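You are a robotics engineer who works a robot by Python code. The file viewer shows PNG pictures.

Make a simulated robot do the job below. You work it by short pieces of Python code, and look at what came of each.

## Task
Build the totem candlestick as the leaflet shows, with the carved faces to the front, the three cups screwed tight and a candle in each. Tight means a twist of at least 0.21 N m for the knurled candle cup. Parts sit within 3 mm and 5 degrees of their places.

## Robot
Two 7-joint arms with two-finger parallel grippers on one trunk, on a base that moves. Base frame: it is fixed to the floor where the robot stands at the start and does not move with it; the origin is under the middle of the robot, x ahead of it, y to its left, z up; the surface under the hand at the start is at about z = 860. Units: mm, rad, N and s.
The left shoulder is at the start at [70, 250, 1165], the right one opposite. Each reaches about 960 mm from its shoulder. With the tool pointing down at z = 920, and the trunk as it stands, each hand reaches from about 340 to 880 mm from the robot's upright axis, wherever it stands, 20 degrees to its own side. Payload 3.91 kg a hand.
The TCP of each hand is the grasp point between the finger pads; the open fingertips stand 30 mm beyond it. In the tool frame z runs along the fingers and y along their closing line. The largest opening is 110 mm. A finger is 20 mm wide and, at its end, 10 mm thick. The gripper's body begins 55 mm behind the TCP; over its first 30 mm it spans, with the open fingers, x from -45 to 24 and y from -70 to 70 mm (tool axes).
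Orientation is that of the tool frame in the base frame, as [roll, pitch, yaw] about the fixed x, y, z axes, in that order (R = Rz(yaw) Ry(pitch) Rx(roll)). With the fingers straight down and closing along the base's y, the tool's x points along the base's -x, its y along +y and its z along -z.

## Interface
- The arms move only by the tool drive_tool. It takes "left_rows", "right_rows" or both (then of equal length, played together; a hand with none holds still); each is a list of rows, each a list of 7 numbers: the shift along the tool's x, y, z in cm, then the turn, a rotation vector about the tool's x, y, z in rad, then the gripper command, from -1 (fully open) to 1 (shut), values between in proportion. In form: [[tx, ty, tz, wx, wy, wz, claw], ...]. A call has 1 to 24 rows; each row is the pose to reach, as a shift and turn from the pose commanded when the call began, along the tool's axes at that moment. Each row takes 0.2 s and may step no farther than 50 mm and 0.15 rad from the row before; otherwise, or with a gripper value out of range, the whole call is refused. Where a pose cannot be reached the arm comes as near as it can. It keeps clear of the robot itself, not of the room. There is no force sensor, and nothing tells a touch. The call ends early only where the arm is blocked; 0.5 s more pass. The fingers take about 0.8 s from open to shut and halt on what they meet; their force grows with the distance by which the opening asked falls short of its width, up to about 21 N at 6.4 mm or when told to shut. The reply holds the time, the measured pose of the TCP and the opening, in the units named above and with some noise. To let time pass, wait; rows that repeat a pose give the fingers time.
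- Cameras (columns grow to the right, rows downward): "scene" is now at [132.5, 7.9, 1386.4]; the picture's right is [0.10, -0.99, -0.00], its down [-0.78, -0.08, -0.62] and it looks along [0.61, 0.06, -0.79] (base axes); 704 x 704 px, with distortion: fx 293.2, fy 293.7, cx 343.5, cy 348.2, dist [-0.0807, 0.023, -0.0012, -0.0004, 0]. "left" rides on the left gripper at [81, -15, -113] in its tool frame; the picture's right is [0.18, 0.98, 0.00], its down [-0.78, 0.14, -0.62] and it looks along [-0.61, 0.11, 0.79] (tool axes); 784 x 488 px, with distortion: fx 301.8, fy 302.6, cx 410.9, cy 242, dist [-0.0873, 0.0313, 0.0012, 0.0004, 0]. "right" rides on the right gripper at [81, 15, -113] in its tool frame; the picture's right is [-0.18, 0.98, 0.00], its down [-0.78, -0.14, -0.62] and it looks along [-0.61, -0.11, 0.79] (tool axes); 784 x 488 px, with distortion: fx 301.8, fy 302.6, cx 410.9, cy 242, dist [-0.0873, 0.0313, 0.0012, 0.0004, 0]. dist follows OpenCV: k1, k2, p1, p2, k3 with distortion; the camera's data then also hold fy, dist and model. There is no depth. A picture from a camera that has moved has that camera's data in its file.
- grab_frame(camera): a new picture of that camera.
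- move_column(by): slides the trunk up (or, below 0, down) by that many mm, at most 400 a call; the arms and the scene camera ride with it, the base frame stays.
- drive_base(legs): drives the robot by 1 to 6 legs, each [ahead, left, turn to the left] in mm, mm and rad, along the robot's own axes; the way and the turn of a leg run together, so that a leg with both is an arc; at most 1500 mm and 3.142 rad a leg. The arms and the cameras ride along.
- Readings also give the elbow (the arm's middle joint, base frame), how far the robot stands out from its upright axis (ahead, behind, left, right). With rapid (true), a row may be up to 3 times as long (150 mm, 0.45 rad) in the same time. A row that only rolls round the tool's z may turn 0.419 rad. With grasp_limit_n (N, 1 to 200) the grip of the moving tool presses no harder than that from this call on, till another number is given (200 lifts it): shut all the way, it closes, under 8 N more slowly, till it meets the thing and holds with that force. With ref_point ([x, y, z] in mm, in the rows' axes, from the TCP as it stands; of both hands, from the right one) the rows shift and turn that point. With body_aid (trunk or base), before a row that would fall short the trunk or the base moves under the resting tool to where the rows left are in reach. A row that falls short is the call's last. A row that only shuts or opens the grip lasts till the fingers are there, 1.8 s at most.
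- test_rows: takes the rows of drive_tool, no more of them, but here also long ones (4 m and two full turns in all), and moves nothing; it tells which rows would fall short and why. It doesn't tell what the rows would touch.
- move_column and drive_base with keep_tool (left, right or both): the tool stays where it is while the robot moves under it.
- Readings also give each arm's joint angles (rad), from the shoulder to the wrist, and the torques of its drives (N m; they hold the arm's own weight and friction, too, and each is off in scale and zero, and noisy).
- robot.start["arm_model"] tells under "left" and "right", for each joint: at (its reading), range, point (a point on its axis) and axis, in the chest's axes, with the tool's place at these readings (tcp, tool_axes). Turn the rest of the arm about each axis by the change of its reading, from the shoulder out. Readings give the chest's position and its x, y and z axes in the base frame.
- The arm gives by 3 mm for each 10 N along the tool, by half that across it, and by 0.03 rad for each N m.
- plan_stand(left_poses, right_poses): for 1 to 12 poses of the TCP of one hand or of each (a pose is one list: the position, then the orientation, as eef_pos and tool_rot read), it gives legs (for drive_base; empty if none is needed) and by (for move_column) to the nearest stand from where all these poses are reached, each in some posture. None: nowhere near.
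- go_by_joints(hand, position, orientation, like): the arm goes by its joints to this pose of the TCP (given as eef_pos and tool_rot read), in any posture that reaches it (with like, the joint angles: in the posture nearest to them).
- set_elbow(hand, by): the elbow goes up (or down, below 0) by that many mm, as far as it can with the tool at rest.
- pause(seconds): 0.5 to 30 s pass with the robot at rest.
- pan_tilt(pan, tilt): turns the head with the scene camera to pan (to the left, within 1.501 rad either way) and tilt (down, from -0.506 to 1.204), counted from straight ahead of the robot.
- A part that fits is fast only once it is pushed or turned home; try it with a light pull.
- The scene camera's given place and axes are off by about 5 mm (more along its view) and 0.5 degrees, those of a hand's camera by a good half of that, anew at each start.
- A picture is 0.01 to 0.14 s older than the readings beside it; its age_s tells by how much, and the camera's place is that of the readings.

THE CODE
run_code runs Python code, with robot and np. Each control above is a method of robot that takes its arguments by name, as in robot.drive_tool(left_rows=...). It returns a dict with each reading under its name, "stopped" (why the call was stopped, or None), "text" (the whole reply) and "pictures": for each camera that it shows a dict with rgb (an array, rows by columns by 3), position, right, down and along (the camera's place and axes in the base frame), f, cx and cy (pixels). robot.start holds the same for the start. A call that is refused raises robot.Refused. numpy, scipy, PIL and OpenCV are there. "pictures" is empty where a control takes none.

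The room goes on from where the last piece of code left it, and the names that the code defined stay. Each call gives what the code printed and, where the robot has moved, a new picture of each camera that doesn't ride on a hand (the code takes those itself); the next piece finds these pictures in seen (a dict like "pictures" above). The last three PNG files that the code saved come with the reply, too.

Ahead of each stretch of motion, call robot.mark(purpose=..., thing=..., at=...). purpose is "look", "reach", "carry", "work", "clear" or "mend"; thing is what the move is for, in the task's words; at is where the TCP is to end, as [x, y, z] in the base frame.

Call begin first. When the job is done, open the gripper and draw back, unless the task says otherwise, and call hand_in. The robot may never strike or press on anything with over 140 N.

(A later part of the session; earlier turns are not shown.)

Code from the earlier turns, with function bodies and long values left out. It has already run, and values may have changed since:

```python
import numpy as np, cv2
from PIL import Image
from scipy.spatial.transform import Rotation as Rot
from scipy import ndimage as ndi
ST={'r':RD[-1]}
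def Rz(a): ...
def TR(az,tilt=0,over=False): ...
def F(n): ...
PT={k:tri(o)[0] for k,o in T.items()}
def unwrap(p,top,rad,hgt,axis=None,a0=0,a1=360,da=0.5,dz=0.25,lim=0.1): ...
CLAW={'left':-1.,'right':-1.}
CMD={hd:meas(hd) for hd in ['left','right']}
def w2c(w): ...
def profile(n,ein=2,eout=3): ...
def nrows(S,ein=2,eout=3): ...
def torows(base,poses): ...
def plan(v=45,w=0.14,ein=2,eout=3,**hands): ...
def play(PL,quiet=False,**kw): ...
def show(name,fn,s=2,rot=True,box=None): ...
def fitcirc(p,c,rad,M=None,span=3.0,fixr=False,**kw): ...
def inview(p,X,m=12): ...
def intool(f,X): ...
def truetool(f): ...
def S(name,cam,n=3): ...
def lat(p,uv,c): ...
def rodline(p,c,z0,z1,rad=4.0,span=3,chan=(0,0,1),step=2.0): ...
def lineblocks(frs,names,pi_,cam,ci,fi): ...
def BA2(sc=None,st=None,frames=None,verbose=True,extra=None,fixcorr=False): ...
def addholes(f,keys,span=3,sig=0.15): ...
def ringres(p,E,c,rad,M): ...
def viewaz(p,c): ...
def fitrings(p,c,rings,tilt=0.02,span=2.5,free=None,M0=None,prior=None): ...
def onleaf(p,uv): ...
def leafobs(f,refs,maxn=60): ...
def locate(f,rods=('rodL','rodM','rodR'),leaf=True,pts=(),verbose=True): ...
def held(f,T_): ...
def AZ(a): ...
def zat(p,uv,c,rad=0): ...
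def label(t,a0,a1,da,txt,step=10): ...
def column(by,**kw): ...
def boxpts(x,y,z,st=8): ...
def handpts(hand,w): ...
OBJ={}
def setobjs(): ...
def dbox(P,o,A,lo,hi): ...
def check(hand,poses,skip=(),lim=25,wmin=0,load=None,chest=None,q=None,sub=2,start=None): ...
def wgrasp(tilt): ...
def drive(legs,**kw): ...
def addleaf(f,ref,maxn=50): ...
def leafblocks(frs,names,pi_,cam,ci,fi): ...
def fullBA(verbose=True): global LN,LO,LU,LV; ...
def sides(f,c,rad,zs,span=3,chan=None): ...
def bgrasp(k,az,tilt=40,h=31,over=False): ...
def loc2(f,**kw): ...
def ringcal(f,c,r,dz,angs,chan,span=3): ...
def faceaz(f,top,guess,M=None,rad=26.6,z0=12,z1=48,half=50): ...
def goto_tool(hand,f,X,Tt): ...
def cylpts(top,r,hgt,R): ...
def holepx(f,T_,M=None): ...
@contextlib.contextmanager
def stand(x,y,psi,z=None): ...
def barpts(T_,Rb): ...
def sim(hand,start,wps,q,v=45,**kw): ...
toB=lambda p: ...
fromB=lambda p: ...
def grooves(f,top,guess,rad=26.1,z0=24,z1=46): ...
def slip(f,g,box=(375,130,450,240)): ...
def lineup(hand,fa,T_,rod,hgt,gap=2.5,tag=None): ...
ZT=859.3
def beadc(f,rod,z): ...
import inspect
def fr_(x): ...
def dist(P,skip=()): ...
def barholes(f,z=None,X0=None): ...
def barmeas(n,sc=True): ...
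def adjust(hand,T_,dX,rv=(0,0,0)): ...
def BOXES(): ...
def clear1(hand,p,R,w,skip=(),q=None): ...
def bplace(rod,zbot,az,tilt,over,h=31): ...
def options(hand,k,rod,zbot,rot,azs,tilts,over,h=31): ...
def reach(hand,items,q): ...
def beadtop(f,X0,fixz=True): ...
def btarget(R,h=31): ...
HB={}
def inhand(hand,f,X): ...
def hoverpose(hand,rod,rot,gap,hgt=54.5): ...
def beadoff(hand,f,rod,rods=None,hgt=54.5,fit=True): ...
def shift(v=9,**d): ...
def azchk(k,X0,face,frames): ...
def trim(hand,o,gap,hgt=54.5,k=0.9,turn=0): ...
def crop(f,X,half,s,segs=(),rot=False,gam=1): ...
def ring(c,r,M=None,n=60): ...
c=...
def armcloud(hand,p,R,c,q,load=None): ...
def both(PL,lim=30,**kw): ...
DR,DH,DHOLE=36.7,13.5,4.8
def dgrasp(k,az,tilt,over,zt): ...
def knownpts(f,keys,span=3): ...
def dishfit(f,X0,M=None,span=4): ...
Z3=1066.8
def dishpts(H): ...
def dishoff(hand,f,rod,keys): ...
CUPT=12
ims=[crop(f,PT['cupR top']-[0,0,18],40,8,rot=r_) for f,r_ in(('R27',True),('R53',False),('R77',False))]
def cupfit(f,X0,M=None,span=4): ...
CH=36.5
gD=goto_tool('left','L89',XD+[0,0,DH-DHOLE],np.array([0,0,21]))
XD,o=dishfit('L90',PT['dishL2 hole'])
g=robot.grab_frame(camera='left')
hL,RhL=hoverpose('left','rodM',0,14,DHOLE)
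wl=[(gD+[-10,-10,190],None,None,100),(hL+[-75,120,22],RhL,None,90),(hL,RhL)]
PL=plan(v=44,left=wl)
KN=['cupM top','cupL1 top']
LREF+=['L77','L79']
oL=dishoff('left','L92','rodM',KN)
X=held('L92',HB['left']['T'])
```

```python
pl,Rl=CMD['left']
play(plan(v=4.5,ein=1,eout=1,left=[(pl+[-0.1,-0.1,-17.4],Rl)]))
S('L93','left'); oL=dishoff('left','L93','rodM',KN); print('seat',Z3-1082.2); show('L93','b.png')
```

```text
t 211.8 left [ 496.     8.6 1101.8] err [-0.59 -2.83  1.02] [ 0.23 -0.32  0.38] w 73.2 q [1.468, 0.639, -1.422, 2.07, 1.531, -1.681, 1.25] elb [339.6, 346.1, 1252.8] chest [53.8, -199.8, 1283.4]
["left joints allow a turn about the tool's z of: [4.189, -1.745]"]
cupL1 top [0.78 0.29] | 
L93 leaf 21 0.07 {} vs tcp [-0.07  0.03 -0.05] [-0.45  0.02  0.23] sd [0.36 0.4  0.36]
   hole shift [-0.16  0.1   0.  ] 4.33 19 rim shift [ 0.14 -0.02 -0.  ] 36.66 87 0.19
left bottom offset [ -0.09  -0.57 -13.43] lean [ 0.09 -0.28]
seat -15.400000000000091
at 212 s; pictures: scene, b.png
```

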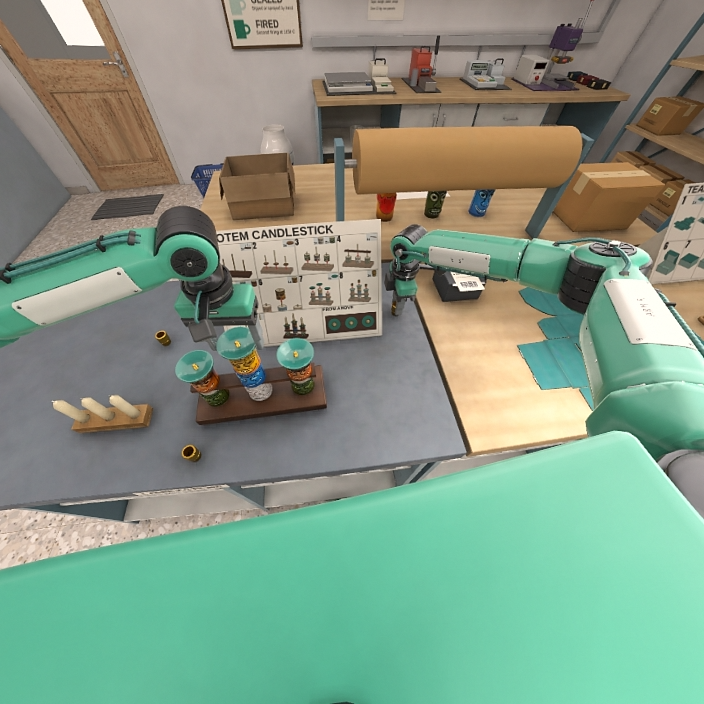

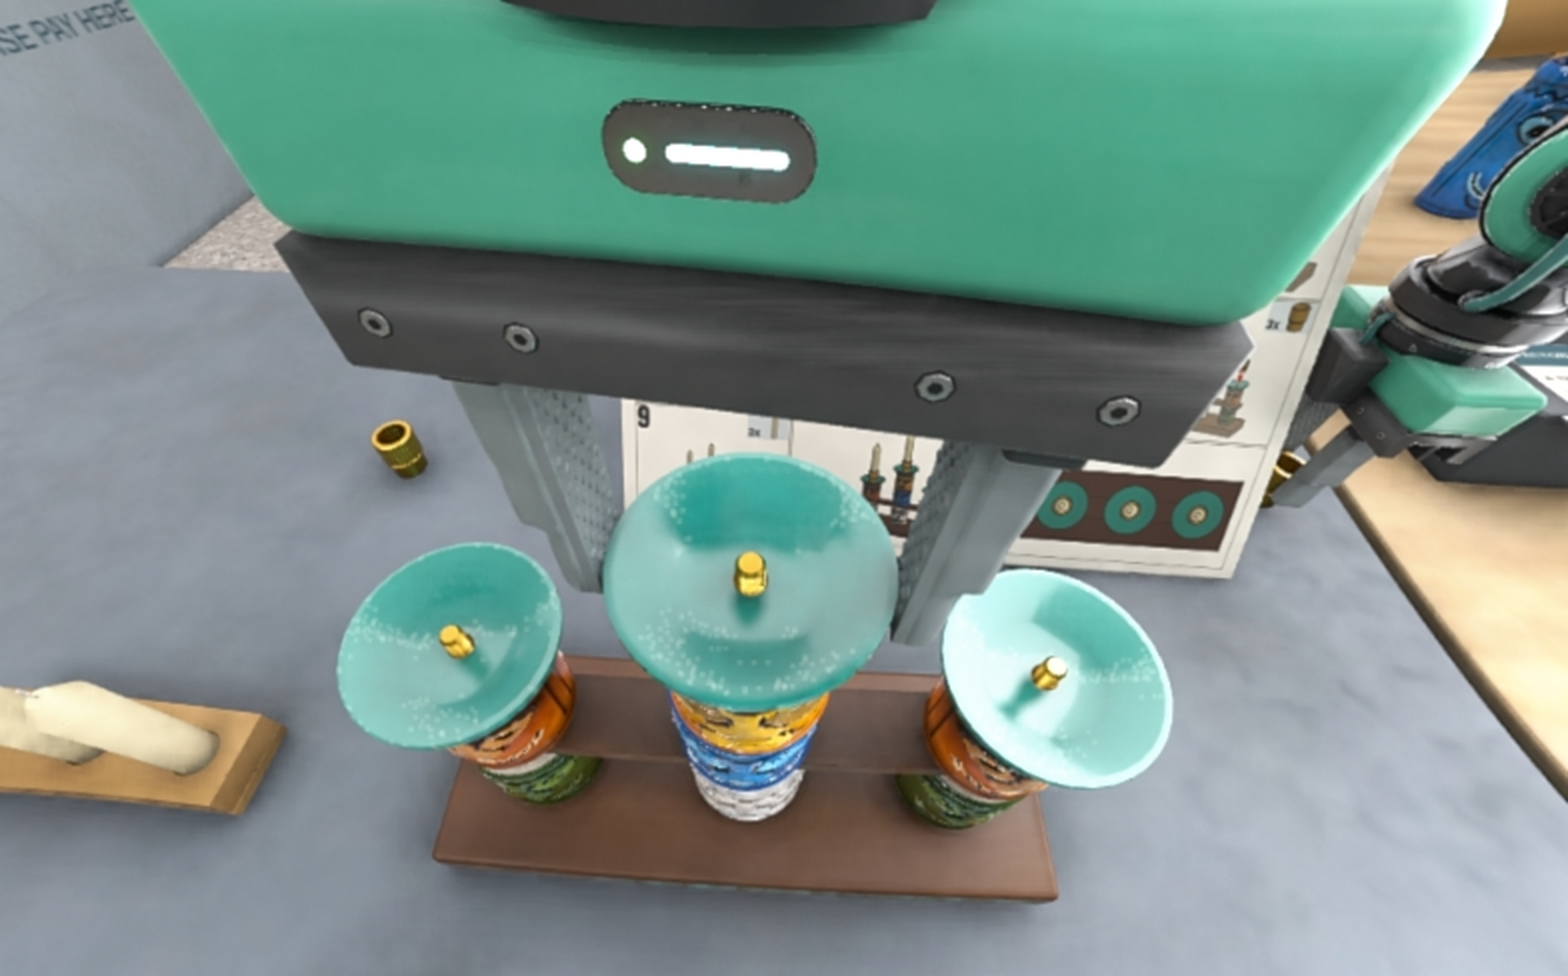

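```python
robot.mark(purpose='clear',thing='teal dish',at=list(map(float,CMD['left'][0]-[0,0,1.5])))
a_=CMD['left'][0]+[0.05,0.25,-1.5]
play({'left':[(a_,CMD['left'][1],CLAW['left']),(a_,CMD['left'][1],w2c(90))]})
OBJ['dish3M']=(PT['rodM top'][:2],37.5,Z3+4,Z3+15.3)
S('L94','left'); S('S94','scene'); locate('S94',rods=(),pts=knownpts('S94',KN)); p=F('S94')
def tealfit(f,c,span=1.5):
    o=fitcirc(F(f),c,DR,span=span,n=120,fixr=True,chan=(0.5,-0.5,0)); return (o['c']-c).round(2),o['n']
print([tealfit('S94',np.r_[PT['rod'+k+' top'][:2],z+DH]) for k,z in(('L',1012.3),('M',Z3),('R',1012.3))])
pr,Rr=CMD['right']; pl,Rl=CMD['left']
hR=PT['rodR top']+[0,0,14+CH+CUPT]-[2.8,-0.4,2.5]; AZ0=262
def TD(azc): return Rot.from_rotvec(np.radians([0.22,0,0])).as_matrix()@TR(azc,0,True)
wr=[(pr+[0,-22,70],Rr,None,35),([700,-375,1075],TD(-15),None,110),([600,-270,1125],TD(105),None,110),(hR+[15,-60,25],TD(215),None,60),(hR,TD(AZ0))]
pC=PT['cupL1 top']+[0,0,CUPT]; RC1=TR(55)
wl=[(pl+[0,0,50],Rl,None,30),([590,200,1140],TR(30),w2c(52),110),(pC+[-10,-10,140],RC1,None,60),(pC+[0,0,42],RC1,w2c(52))]
PL=plan(v=44,w=0.38,left=wl,right=wr)
cl=cylpts(HB['right']['T'],14.5,CH,HB['right']['Rt'])
qr=check('right',PL['right'],lim=45,load=cl,skip=('cupR','table'),sub=4); print([round(q[6],2) for q in qr]); ql=check('left',PL['left'],lim=45)
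print(len(PL['left']),robot.test_rows(left_rows=torows(CMD['left'],PL['left']),right_rows=torows(CMD['right'],PL['right']))['text'])
```

```text
t 212.6 left [ 496.4   11.1 1099.6] err [-0.24 -0.58  0.32] [-0.01 -0.27  0.33] w 90.0 q [1.464, 0.642, -1.424, 2.07, 1.527, -1.679, 1.244] elb [340.6, 344.9, 1246.7] chest [54.1, -199.7, 1283.4]
["left joints allow a turn about the tool's z of: [4.189, -1.745]"]
cupM top [-0.04  0.11] | cupL1 top [0.08 0.1 ] | 
S94 leaf 48 0.06 {} vs tcp [ 0.   -0.    0.01] [ 0.07  0.12 -0.09] sd [0.24 0.22 0.25]
[(array([-0.14, -0.6 ,  0.  ]), 115), (array([1.  , 0.04, 0.  ]), 99), (array([ 0.23, -0.45,  0.  ]), 101)]
right ik err 0.0 q [ 1.57  0.33 -1.59  1.9  -1.58  1.55 -2.78] elbow [ 571. -455. 1284.] | load-dish2R 11@19, body-leaflet 13@0, load-rodR 14@19, wrist-leaflet 15@0, load-red2R 27@19, finger-dish2R 30@19, finger-rodR 30@19, fore-leaflet 37@0, finger-leaflet 38@0, load-plate 43@0
[np.float64(2.32), np.float64(2.31), np.float64(2.18), np.float64(1.86), np.float64(1.52), np.float64(1.2), np.float64(0.88), np.float64(0.57), np.float64(0.27), np.float64(-0.04), np.float64(-0.35), np.float64(-0.66), np.float64(-0.97), np.float64(-1.28), np.float64(-1.6), np.float64(-1.92), np.float64(-2.26), np.float64(-2.52), np.float64(-2.69), np.float64(-2.78)]
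left ik err 0.0 q [ 1.29  0.76 -1.46  1.19  1.41 -1.42  1.18] elbow [ 297.  374. 1200.] | finger-dish3M 5@0, finger-yellow3 16@0, finger-cupL1 26@19, finger-rodM 37@3
20 right hand would fall short: row 11, 12, 13, 14, 15, 16, 17, 18, 19 (row 11: joint 3, 7 at its end (1 is at the shoulder); short by 13.0 mm and 2.653 rad; another posture of the arm reaches the last pose; with body_aid the robot looks for a place from which the rows are in reach)
at 213 s; pictures: scene
```

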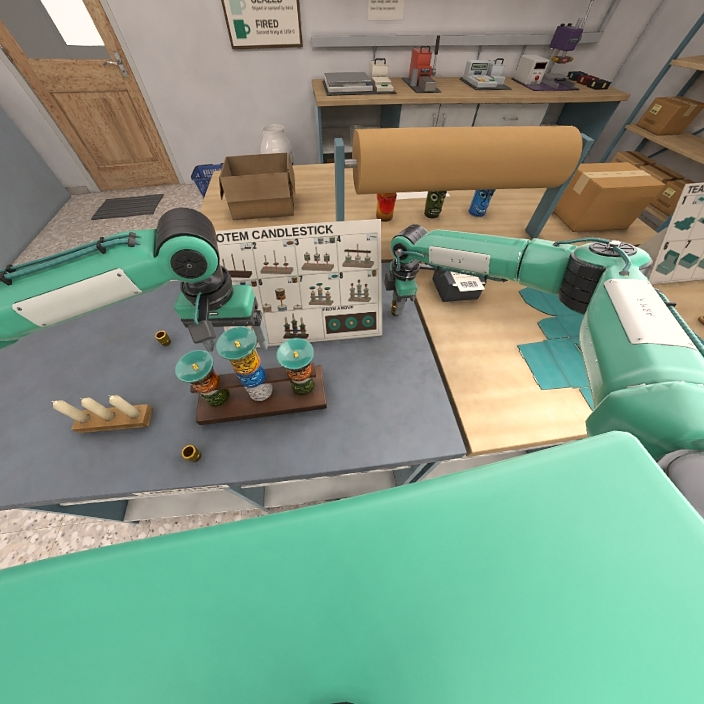

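```python
def torows(base,poses):
    p0,R0_=base; out=[]; prev=np.zeros(3)
    for p,R,c in poses:
        v=Rot.from_matrix(R0_.T@R).as_rotvec(); th=np.linalg.norm(v)
        if th>1e-6: v=min((v/th*(th+2*np.pi*k) for k in(-1,0,1)),key=lambda x:np.linalg.norm(x-prev))
        prev=v; out.append([*(R0_.T@(p-p0)/10).round(4).tolist(),*v.round(5).tolist(),round(float(np.clip(c,-1,1)),4)])
    return out
print(np.array(torows(CMD['right'],PL['right'])))
both(PL,lim=45,right=dict(load=cl,skip=('cupR','table')))
```

```text
[[  0.43   0.06  -1.4    0.    -0.     0.     1.  ]
 [  1.28   0.18  -4.19   0.     0.    -0.     1.  ]
 [  2.23   1.18  -8.24   0.     0.    -0.15   1.  ]
 [  2.46   3.51 -11.45   0.     0.    -0.52   1.  ]
 [  2.65   5.82 -14.63   0.     0.    -0.9    1.  ]
 [  2.     7.86 -16.98   0.     0.    -1.28   1.  ]
 [  0.2    9.53 -18.17   0.     0.    -1.66   1.  ]
 [ -1.91  11.1  -19.06   0.     0.    -2.04   1.  ]
 [ -4.02  12.67 -19.95  -0.     0.    -2.42   1.  ]
 [ -6.14  14.23 -20.84  -0.     0.01  -2.8    1.  ]
 [ -8.3   15.75 -21.58  -0.     0.01  -3.18   1.  ]
 [-10.68  17.08 -21.76  -0.     0.01  -3.56   1.  ]
 [-13.23  18.27 -21.51  -0.01   0.01  -3.94   1.  ]
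 [-15.78  19.45 -21.24  -0.01   0.01  -4.32   1.  ]
 [-18.32  20.63 -20.97  -0.01   0.    -4.69   1.  ]
 [-20.88  21.8  -20.68  -0.02   0.    -5.07   1.  ]
 [-23.61  22.44 -19.83  -0.02   0.    -5.45   1.  ]
 [-25.73  22.7  -18.95  -0.04  -0.01  -5.74   1.  ]
 [-27.15  22.88 -18.37  -0.06  -0.01  -5.93   1.  ]
 [-27.85  22.96 -18.07  -0.08  -0.02  -6.02   1.  ]]
left ik err 0.0 q [ 1.29  0.76 -1.46  1.19  1.41 -1.42  1.18] elbow [ 297.  374. 1200.] | finger-dish3M 5@0, finger-yellow3 15@0, finger-cupL1 26@19, finger-rodM 37@3
right ik err 0.0 q [ 1.57  0.33 -1.59  1.9  -1.58  1.55 -2.78] elbow [ 571. -455. 1284.] | load-dish2R 11@19, body-leaflet 13@0, load-rodR 14@19, wrist-leaflet 15@0, load-red2R 27@19, finger-dish2R 30@19, finger-rodR 30@19, fore-leaflet 37@0, finger-leaflet 38@0, load-plate 43@0
arms apart 263 @ 19 | 20 every row is in reach
at 213 s; pictures: scene
```

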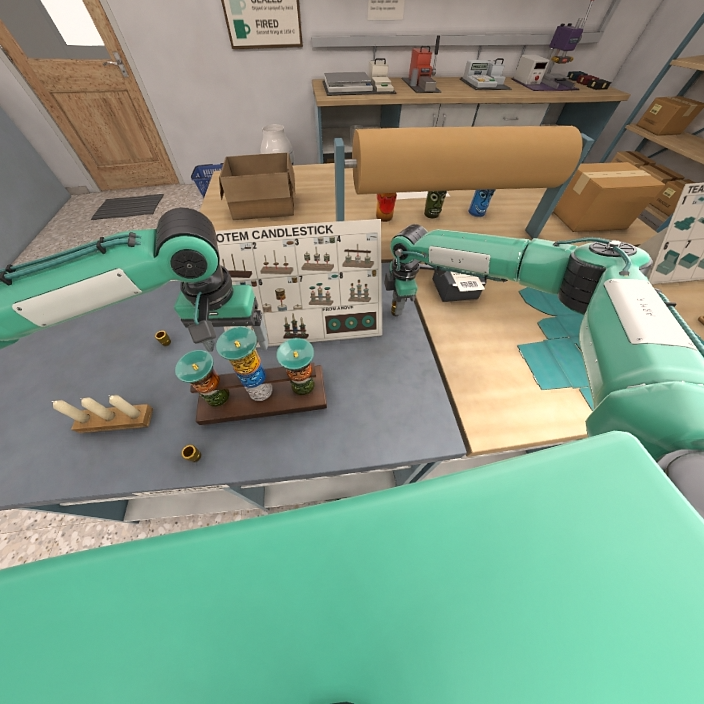

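```python
robot.mark(purpose='carry',thing='knurled candle cup',at=list(map(float,hR-[0,0,14])))
play(PL,rapid=True); del OBJ['cupR']
S('R95','right'); S('L95','left'); S('S95','scene'); show('R95','a.png',rot=True); show('L95','b.png')
def cupoff(hand,f,rod,keys,leaf=True):
    H=HB[hand]; locate(f,rods=(),leaf=leaf,pts=knownpts(f,keys)); t,Rt=truetool(f); X=t+Rt@H['T']; ax=Rt@H['ax']
    o=fitcirc(F(f),X,10.85,span=2.5,n=72,chan=(0.5,0.5,0)); print('   cup shift',(o['c']-X).round(2),round(o['r'],2),o['n'])
    off=X-ax*CH-PT[rod+' top']; print(hand,'bottom offset',off,'lean',np.degrees(ax[:2])); return off,ax
KN=['cupM top']; oR=cupoff('right','R95','rodR',KN); XC,o=cupfit('L95',PT['cupL1 top'])
```

```text
t 217.7 left [654.4 313.4 949.4] err [-3.04 -1.02 -0.46] [-0.02 -0.23  0.44] w 52.1 q [1.265, 0.77, -1.431, 1.22, 1.388, -1.419, 1.203] elb [290.7, 375.8, 1200.4] chest [54.6, -198.8, 1288.6]
t 217.7 right [ 513.5  -88.7 1088.7] err [3.72 0.42 1.48] [-0.27  0.04  0.08] w 27.9 q [1.569, 0.328, -1.588, 1.909, -1.583, 1.555, -2.779] elb [569.7, -455.9, 1290.1] chest [54.6, -198.8, 1288.6]
["left joints allow a turn about the tool's z of: [4.189, -1.745]", "right joints allow a turn about the tool's z of: [5.76, -0.175]"]
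cupM top [-0.11  0.13] | 
R95 leaf 277 0.07 {} vs tcp [-0.02 -0.   -0.02] [-0.59 -1.14  0.89] sd [0.19 0.21 0.16]
   cup shift [ 0.02 -0.    0.  ] 10.8 72
right bottom offset [ 0.32 -0.2  13.94] lean [-0.12  0.15]
L95 cup inner [656.08 314.53 895.86] 10.7 72 0.11
at 218 s; pictures: scene, a.png, b.png
```

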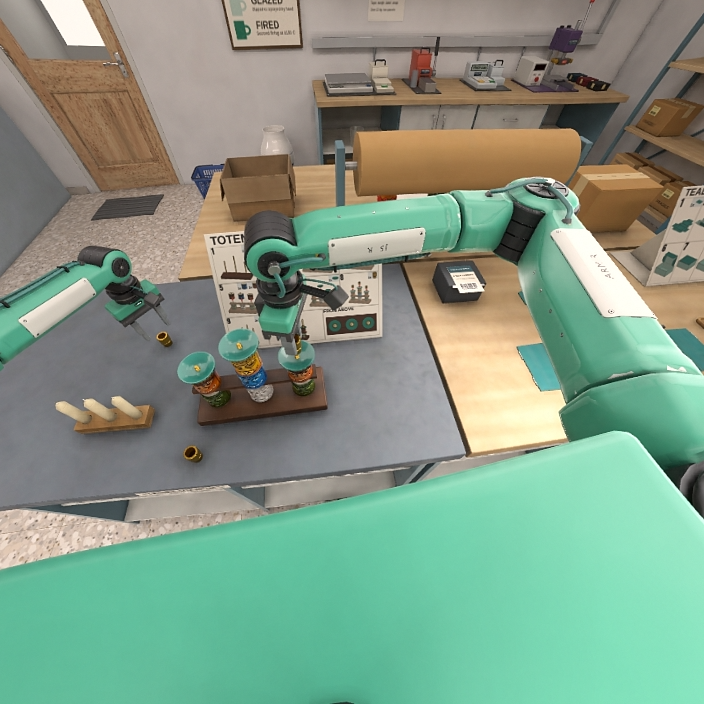

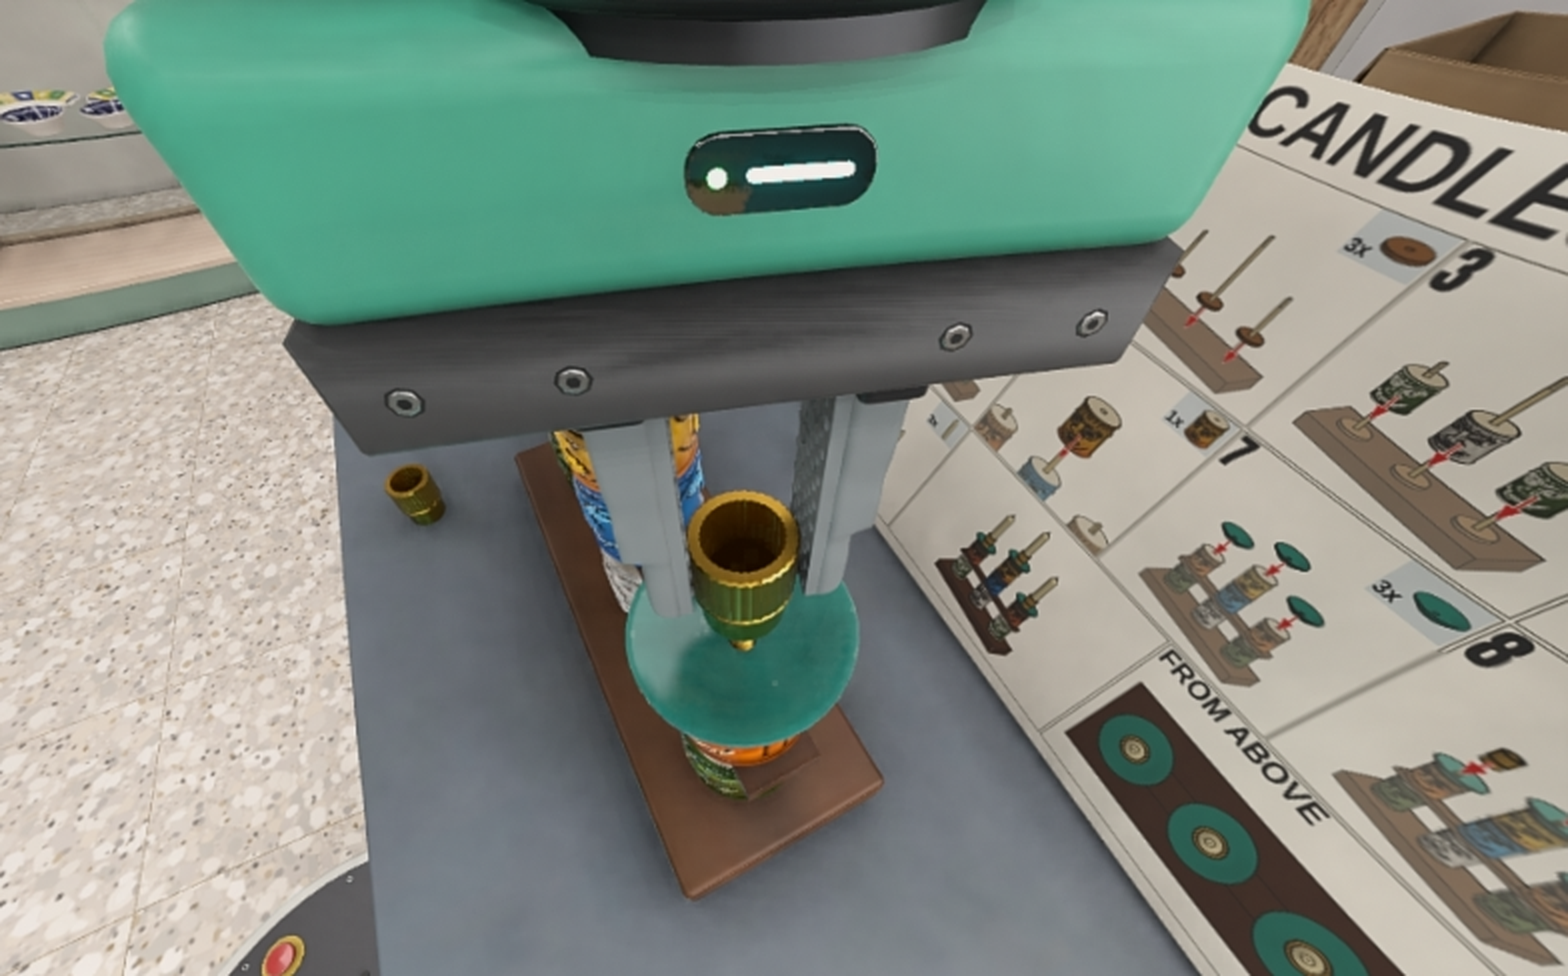

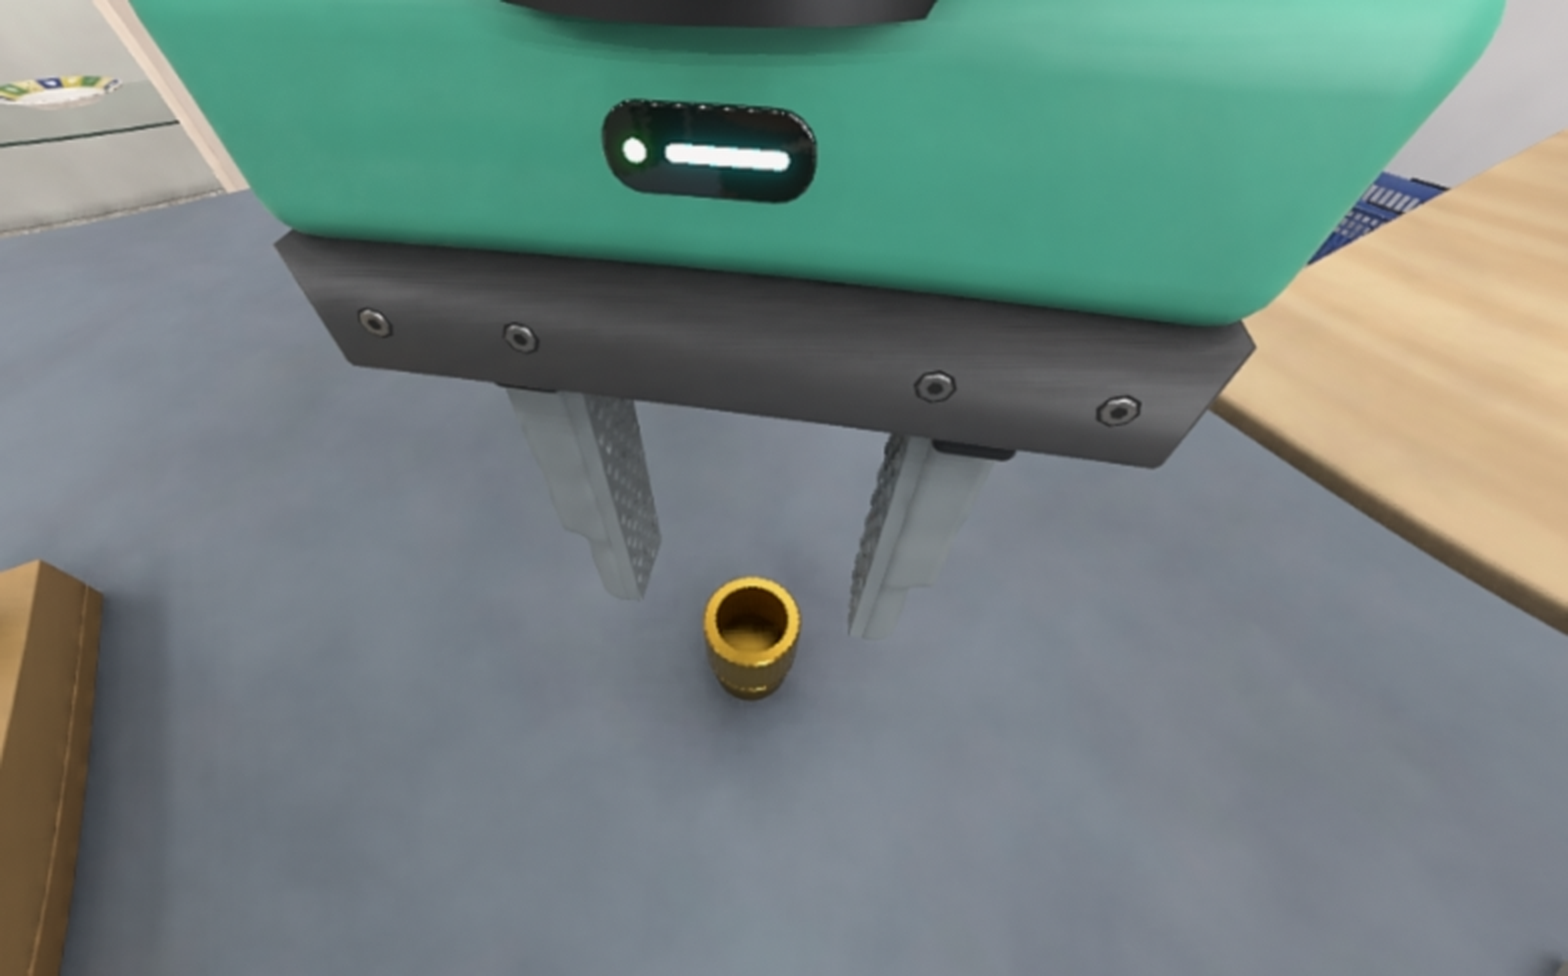

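```python
t,Rt=truetool('L95'); gC=CMD['left'][0]+(XC-t)+[0,0,CUPT]; print(gC-pC,np.degrees(Rt[:2,2]))
RC1b=Rot.from_rotvec(np.radians([0.08,0.23,0])).as_matrix()@RC1
PL=plan(v=13,ein=1,eout=2,right=[trim('right',oR,1.5,CH)],left=[(gC,RC1b,w2c(44))]); play(PL)
S('R96','right'); S('L96','left'); oR=cupoff('right','R96','rodR',KN); XC,o=cupfit('L96',PT['cupL1 top']); print(intool('L96',XC),np.degrees(truetool('L96')[1][:2,2]))
print(ST['r']['right_joint torques'])
```

```text
[1.57 1.22 0.55] [ 0.23 -0.03]
t 219.3 right [ 512.2  -89.2 1078.3] err [ 2.62 -0.15  3.52] [-0.4  -0.07  0.08] w 27.9 q [1.552, 0.328, -1.602, 1.908, -1.604, 1.543, -2.779] elb [571.4, -457.6, 1278.7] chest [54.6, -198.7, 1288.6]
t 219.3 left [657.7 314.6 909.6] err [-1.31 -1.03  1.2 ] [-0.27 -0.21  0.32] w 44.0 q [1.21, 0.733, -1.431, 1.15, 1.367, -1.363, 1.173] elb [295.9, 368.3, 1182.7] chest [54.6, -198.7, 1288.6]
["left joints allow a turn about the tool's z of: [4.189, -1.745]", "right joints allow a turn about the tool's z of: [5.76, -0.175]"]
cupM top [1.31 0.11] | 
R96 leaf 269 0.07 {} vs tcp [-0.03 -0.01 -0.05] [ 0.47 -0.23 -0.96] sd [0.19 0.22 0.16]
   cup shift [ 0.02 -0.    0.  ] 10.8 72
right bottom offset [0.13 0.15 1.67] lean [-0.13  0.16]
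L96 cup inner [656.78 314.55 895.86] 10.77 72 0.09
[ 0.42  0.76 13.71] [-0.02 -0.18]
[23.36, -1.18, 9.71, 0.24, 0.18, -0.1, -0.06]
at 219 s; pictures: scene
```

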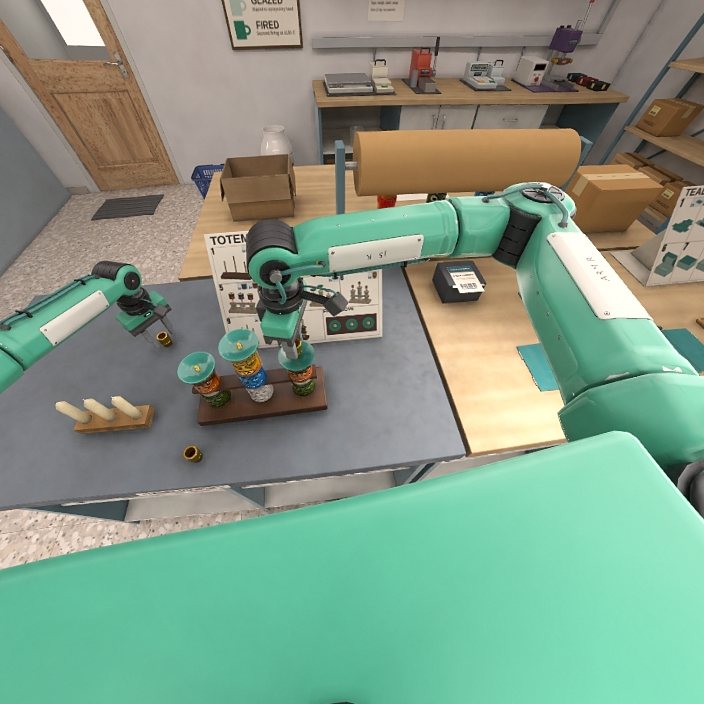

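```python
pl,Rl=CMD['left']; pr,Rr=CMD['right']; pl2=pl+Rl@[0.8,0.6,0.8]
PL={'left':[(pl2,Rl,w2c(w_)) for w_ in (37,30,22,0)],'right':[(pr+np.array([-0.1,-0.1,-4.0])*k,Rr,1.0) for k in (0.3,0.6,0.85,1)]}
play(PL)
S('R97','right'); S('L97','left'); oR=cupoff('right','R97','rodR',KN); XC,o=cupfit('L97',PT['cupL1 top']); print(intool('L97',XC),np.degrees(truetool('L97')[1][:2,2]))
print(ST['r']['right_joint torques'])
show('R97','a.png',s=5,box=(320,120,520,290))
Image.fromarray(crop('L97',XC-[0,0,16],50,10,[ring(XC,10.8),ring(XC,14.2),ring(np.r_[XC[:2],ZT],11.8)],rot=True,gam=0.7)).save('b.png')
```

```text
t 220.7 left [657.6 314.6 908.4] err [-0.46 -0.72  0.79] [ 0.21 -0.11  0.44] w 27.9 q [1.208, 0.735, -1.433, 1.154, 1.361, -1.365, 1.178] elb [295.9, 368.3, 1182.7] chest [54.7, -198.7, 1288.6]
t 220.7 right [ 513.4  -90.1 1072.5] err [ 3.92 -0.95  1.72] [-0.16  0.01  0.02] w 27.9 q [1.545, 0.333, -1.604, 1.911, -1.613, 1.532, -2.78] elb [568.3, -460.1, 1282.3] chest [54.7, -198.7, 1288.6]
["left joints allow a turn about the tool's z of: [4.189, -1.745]", "right joints allow a turn about the tool's z of: [5.76, -0.175]"]
cupM top [-0.67 -0.77] | 
R97 leaf 263 0.08 {} vs tcp [ 0.08  0.02 -0.05] [-0.54 -0.36  0.42] sd [0.19 0.24 0.15]
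   cup shift [0.02 0.07 0.  ] 10.79 72
right bottom offset [ 0.18 -0.37 -2.61] lean [-0.02 -0.19]
L97 cup inner [657.47 314.64 895.86] 10.8 72 0.11
[-0.01 -0.04 12.39] [-0.13  0.28]
[23.23, -1.07, 9.44, -0.01, 0.07, -0.04, -0.05]
at 221 s; pictures: scene, a.png, b.png
```

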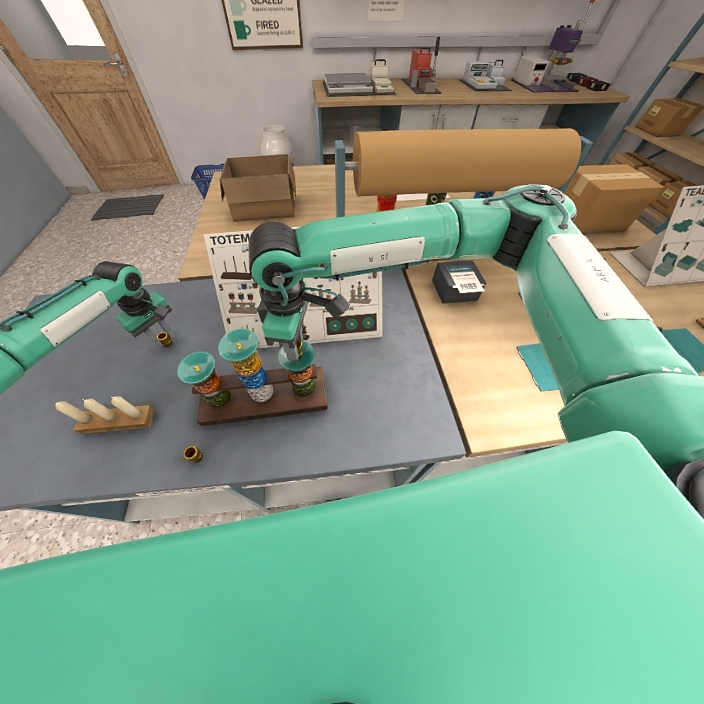

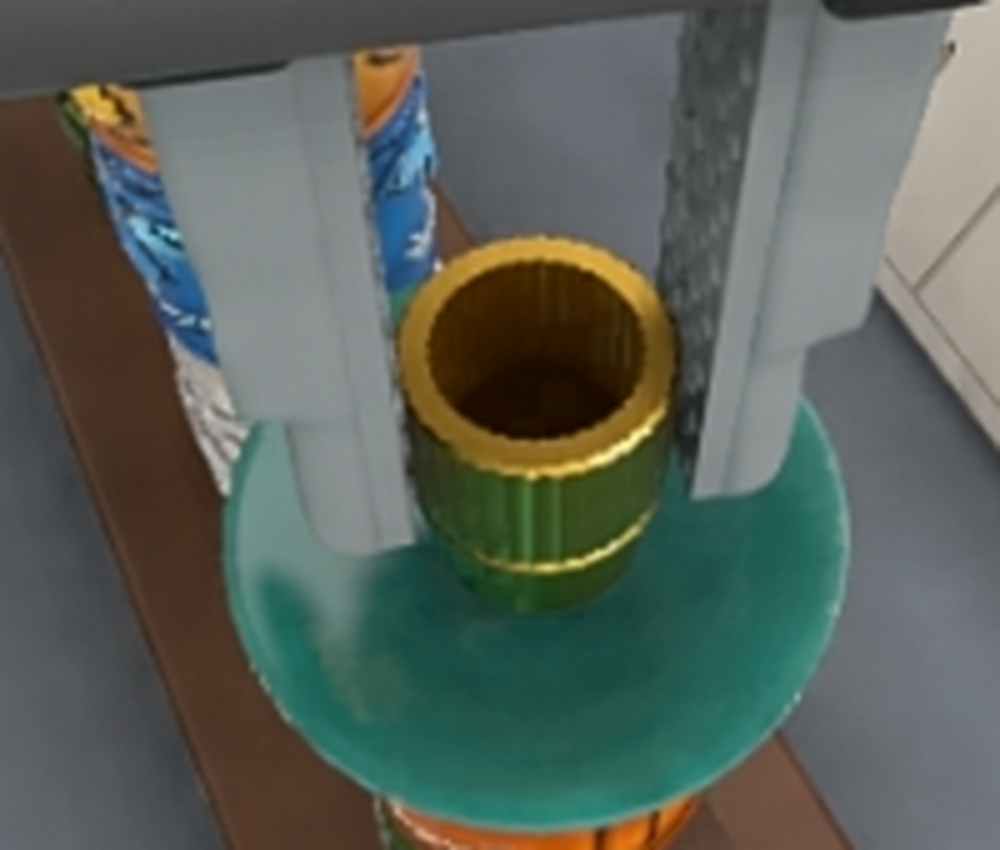

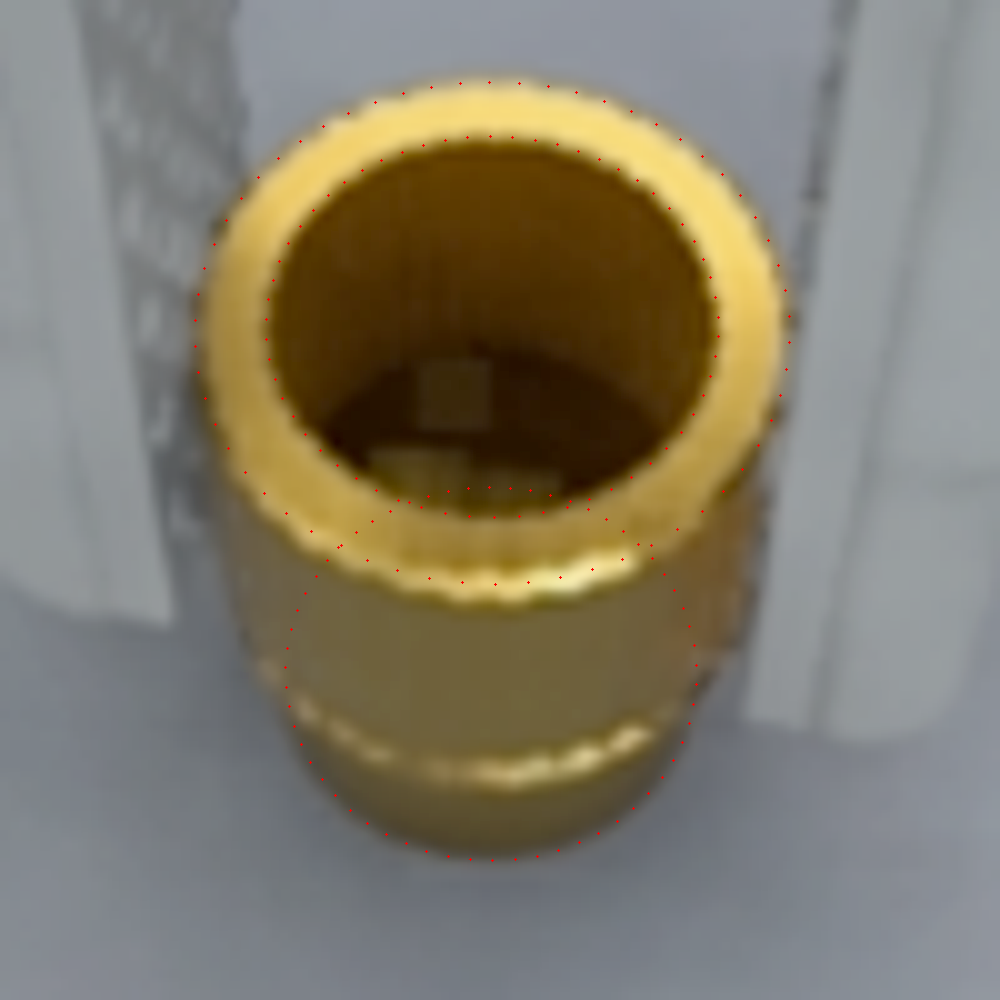

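```python
inhand('left','L97',XC)
shift(v=2.5,right=[-0.05,0.2,-2.5])
S('R98','right'); oR=cupoff('right','R98','rodR',KN); print(ST['r']['right_joint torques'])
```

```text
t 221.4 right [ 510.8  -89.3 1071.8] err [ 1.37 -0.35  3.52] [-0.22  0.02  0.02] w 27.9 q [1.541, 0.332, -1.607, 1.911, -1.614, 1.532, -2.78] elb [570.1, -458.8, 1276.7] chest [54.6, -198.9, 1288.7]
["right joints allow a turn about the tool's z of: [5.76, -0.175]"]
cupM top [ 1.19 -0.44] | 
R98 leaf 268 0.08 {} vs tcp [ 0.07 -0.   -0.03] [ 1.72 -0.99 -0.32] sd [0.18 0.22 0.15]
   cup shift [-0.06 -0.17  0.  ] 10.82 72
right bottom offset [-0.14 -0.24 -4.05] lean [-0.03 -0.13]
[22.74, -1.93, 9.22, -0.27, -0.13, -0.45, -0.02]
at 221 s; pictures: scene
```

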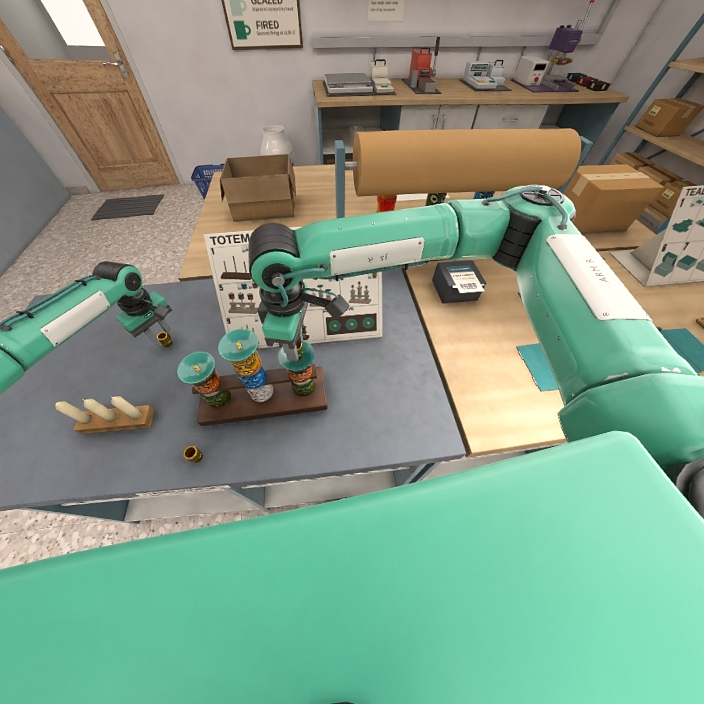

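```python
import matplotlib
ims=[]
for f,k in (('L61','rodM'),('L61','rodL'),('R60','rodM'),('R59','rodM'),('L37','rodL'),('L40','rodL'),('L41','rodM'),('L42','rodM'),('L43','rodM'),('R75','rodL'),('L80','rodM')):
    p=F(f); X=PT[k+' top']; 
    if not inview(p,X,15): continue
    d=p['position']-X; va=np.degrees(np.arctan2(d[1],d[0]))
    im=unwrap(p,X,3.9,20,a0=va-60,a1=va+60,da=1,dz=0.04,lim=0.0); g=im.astype(float).mean(2)[40:390,30:90]; g=g-ndi.gaussian_filter1d(g,40,axis=0)
    ps=np.arange(1.0,4,0.02); z=np.arange(len(g))*0.04; sp=[np.sqrt((np.abs(np.exp(2j*np.pi*z/q)@g)**2).mean())/len(z) for q in ps]
    print(f,k,round(np.linalg.norm(d)),round(np.degrees(np.arctan2(d[2],np.linalg.norm(d[:2])))),'pitch',ps[np.argmax(sp)].round(2),round(max(sp),1)); ims.append(im)
Image.fromarray(np.hstack(ims)).save('a.png')
```

```text
Traceback (most recent call last):
  File "code150", line 1, in <module>
    import matplotlib
ModuleNotFoundError: No module named 'matplotlib'
at 221 s; pictures: none, as the robot has not moved
```

```python
ims=[]
for f,k in (('L61','rodM'),('L61','rodL'),('R60','rodM'),('R59','rodM'),('L37','rodL'),('L40','rodL'),('L41','rodM'),('L42','rodM'),('L43','rodM'),('R75','rodL'),('L80','rodM')):
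    p=F(f); X=PT[k+' top']
    if not inview(p,X,15): continue
    d=p['position']-X; va=np.degrees(np.arctan2(d[1],d[0]))
    im=unwrap(p,X,3.9,20,a0=va-60,a1=va+60,da=1,dz=0.04,lim=0.0); g=im.astype(float).mean(2)[40:390,30:90]; g=g-ndi.gaussian_filter1d(g,40,axis=0)
    ps=np.arange(1.0,4,0.02); z=np.arange(len(g))*0.04; sp=[np.sqrt((np.abs(np.exp(2j*np.pi*z/q)@g)**2).mean())/len(z) for q in ps]
    print(f,k,round(np.linalg.norm(d)),round(np.degrees(np.arctan2(d[2],np.linalg.norm(d[:2])))),'pitch',ps[np.argmax(sp)].round(2),round(max(sp),1)); ims.append(im)
Image.fromarray(np.hstack(ims)).save('a.png')
```

```text
L61 rodM 244 11 pitch 3.98 3.3
L61 rodL 262 23 pitch 3.0 2.0
L37 rodL 354 -15 pitch 3.8 0.1
L40 rodL 230 37 pitch 2.7 0.6
L41 rodM 158 28 pitch 2.58 7.5
L43 rodM 244 11 pitch 3.98 3.7
R75 rodL 165 48 pitch 3.8 2.5
L80 rodM 119 48 pitch 3.34 2.9
at 221 s; pictures: a.png
```

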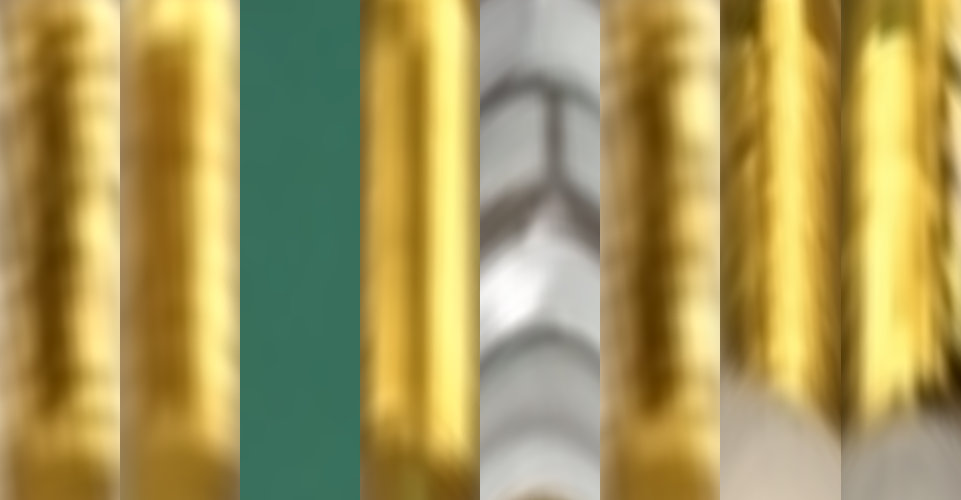

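```python
def rollrows(hand,ang,dz=0,step=0.41,claw=None,ein=1,eout=1):
    "pure roll about the tool's z (rad, + is clockwise from above), sinking by dz"
    p,R=CMD[hand]; n=nrows(abs(ang)/step,ein,eout); pr=profile(n,ein,eout); pr=pr/pr[-1]
    return [(p+R[:,2]*dz*k,R@Rz(np.degrees(ang*k)),CLAW[hand] if claw is None else claw) for k in pr]
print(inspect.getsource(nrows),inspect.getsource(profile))
rows=rollrows('right',2.8,0.6); print(np.array(torows(CMD['right'],rows)))
check('right',rows,lim=30,skip=('rodR',))
robot.mark(purpose='work',thing='knurled candle cup',at=list(map(float,CMD['right'][0]-[0,0,6])))
try:
    play({'right':rows})
    S('R99','right'); oR=cupoff('right','R99','rodR',KN); print(ST['r']['right_joint torques']); show('R99','a.png')
except robot.Refused as e: print('refused',e)
```

```text
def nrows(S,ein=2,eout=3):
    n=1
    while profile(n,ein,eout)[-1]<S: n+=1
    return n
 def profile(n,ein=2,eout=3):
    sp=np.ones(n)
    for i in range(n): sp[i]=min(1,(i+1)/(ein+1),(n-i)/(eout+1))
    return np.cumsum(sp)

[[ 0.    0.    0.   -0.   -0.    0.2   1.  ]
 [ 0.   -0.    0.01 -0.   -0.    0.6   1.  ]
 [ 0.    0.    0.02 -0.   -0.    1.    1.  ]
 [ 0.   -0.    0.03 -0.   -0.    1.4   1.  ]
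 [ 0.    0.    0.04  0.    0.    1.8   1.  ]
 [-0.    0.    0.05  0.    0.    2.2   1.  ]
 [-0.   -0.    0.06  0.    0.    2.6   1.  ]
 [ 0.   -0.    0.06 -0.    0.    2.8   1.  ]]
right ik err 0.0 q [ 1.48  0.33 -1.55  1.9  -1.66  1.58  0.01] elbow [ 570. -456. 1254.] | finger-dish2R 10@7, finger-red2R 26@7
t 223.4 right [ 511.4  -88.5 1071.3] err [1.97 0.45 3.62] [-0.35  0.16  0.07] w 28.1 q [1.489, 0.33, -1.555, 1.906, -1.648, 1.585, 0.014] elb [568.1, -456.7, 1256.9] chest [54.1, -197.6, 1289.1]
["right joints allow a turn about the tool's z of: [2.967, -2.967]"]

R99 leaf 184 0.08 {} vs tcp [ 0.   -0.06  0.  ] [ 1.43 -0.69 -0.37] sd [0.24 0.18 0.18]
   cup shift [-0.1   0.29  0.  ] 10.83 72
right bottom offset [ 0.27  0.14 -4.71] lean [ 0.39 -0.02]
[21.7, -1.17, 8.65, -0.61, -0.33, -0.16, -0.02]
at 223 s; pictures: scene, a.png
```

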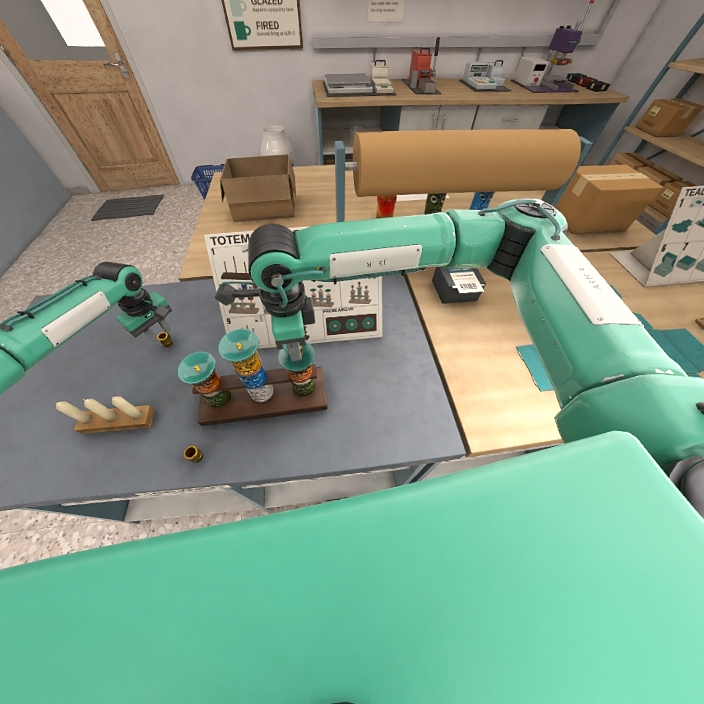

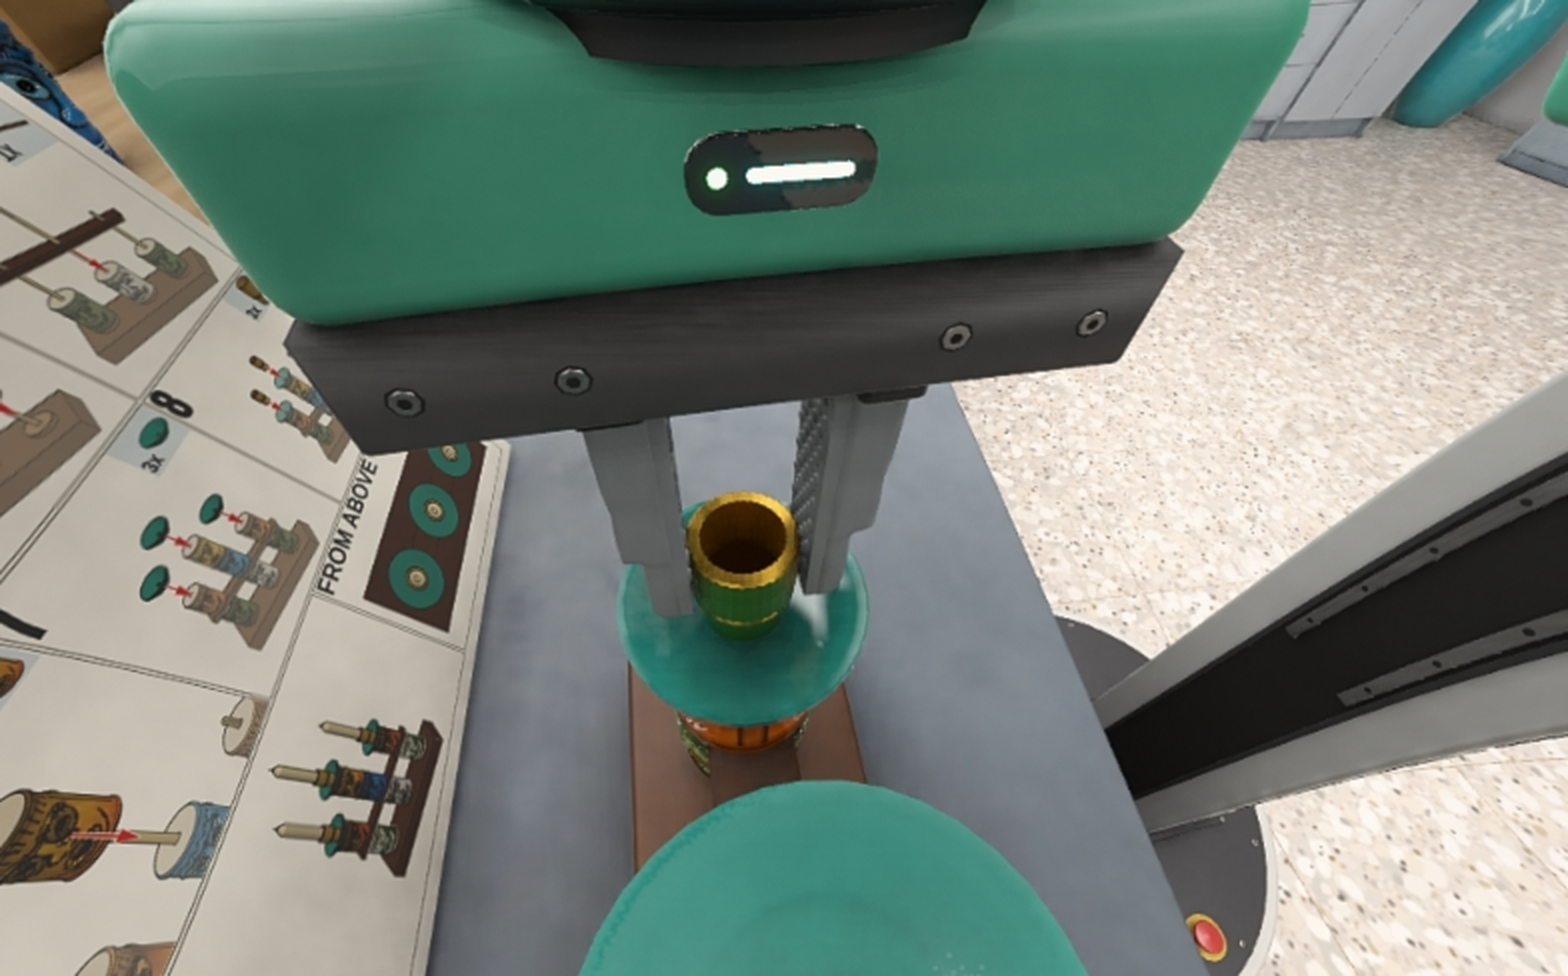

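```python
play({'right':rollrows('right',2.88,0.5)})
S('R100','right'); oR=cupoff('right','R100','rodR',KN); print(ST['r']['right_joint torques']); show('R100','a.png')
```

```text
t 225.6 right [ 511.8  -89.8 1070. ] err [ 2.37 -0.85  2.82] [-0.36 -0.22 -0.16] w 28.1 q [1.422, 0.325, -1.482, 1.909, -1.696, 1.656, 2.892] elb [565.9, -457.3, 1232.5] chest [54.3, -197.8, 1288.0]
["right joints allow a turn about the tool's z of: [0.175, -5.76]"]

R100 leaf 214 0.08 {} vs tcp [-0.06 -0.04  0.29] [ 1.21 -0.1   0.75] sd [0.25 0.21 0.17]
   cup shift [ 0.17 -0.26  0.  ] 10.85 63
right bottom offset [ 0.09 -0.5  -4.98] lean [-0.32  0.04]
[21.72, -2.28, 8.8, 0.5, -0.01, -0.3, -0.06]
at 226 s; pictures: scene, a.png
```

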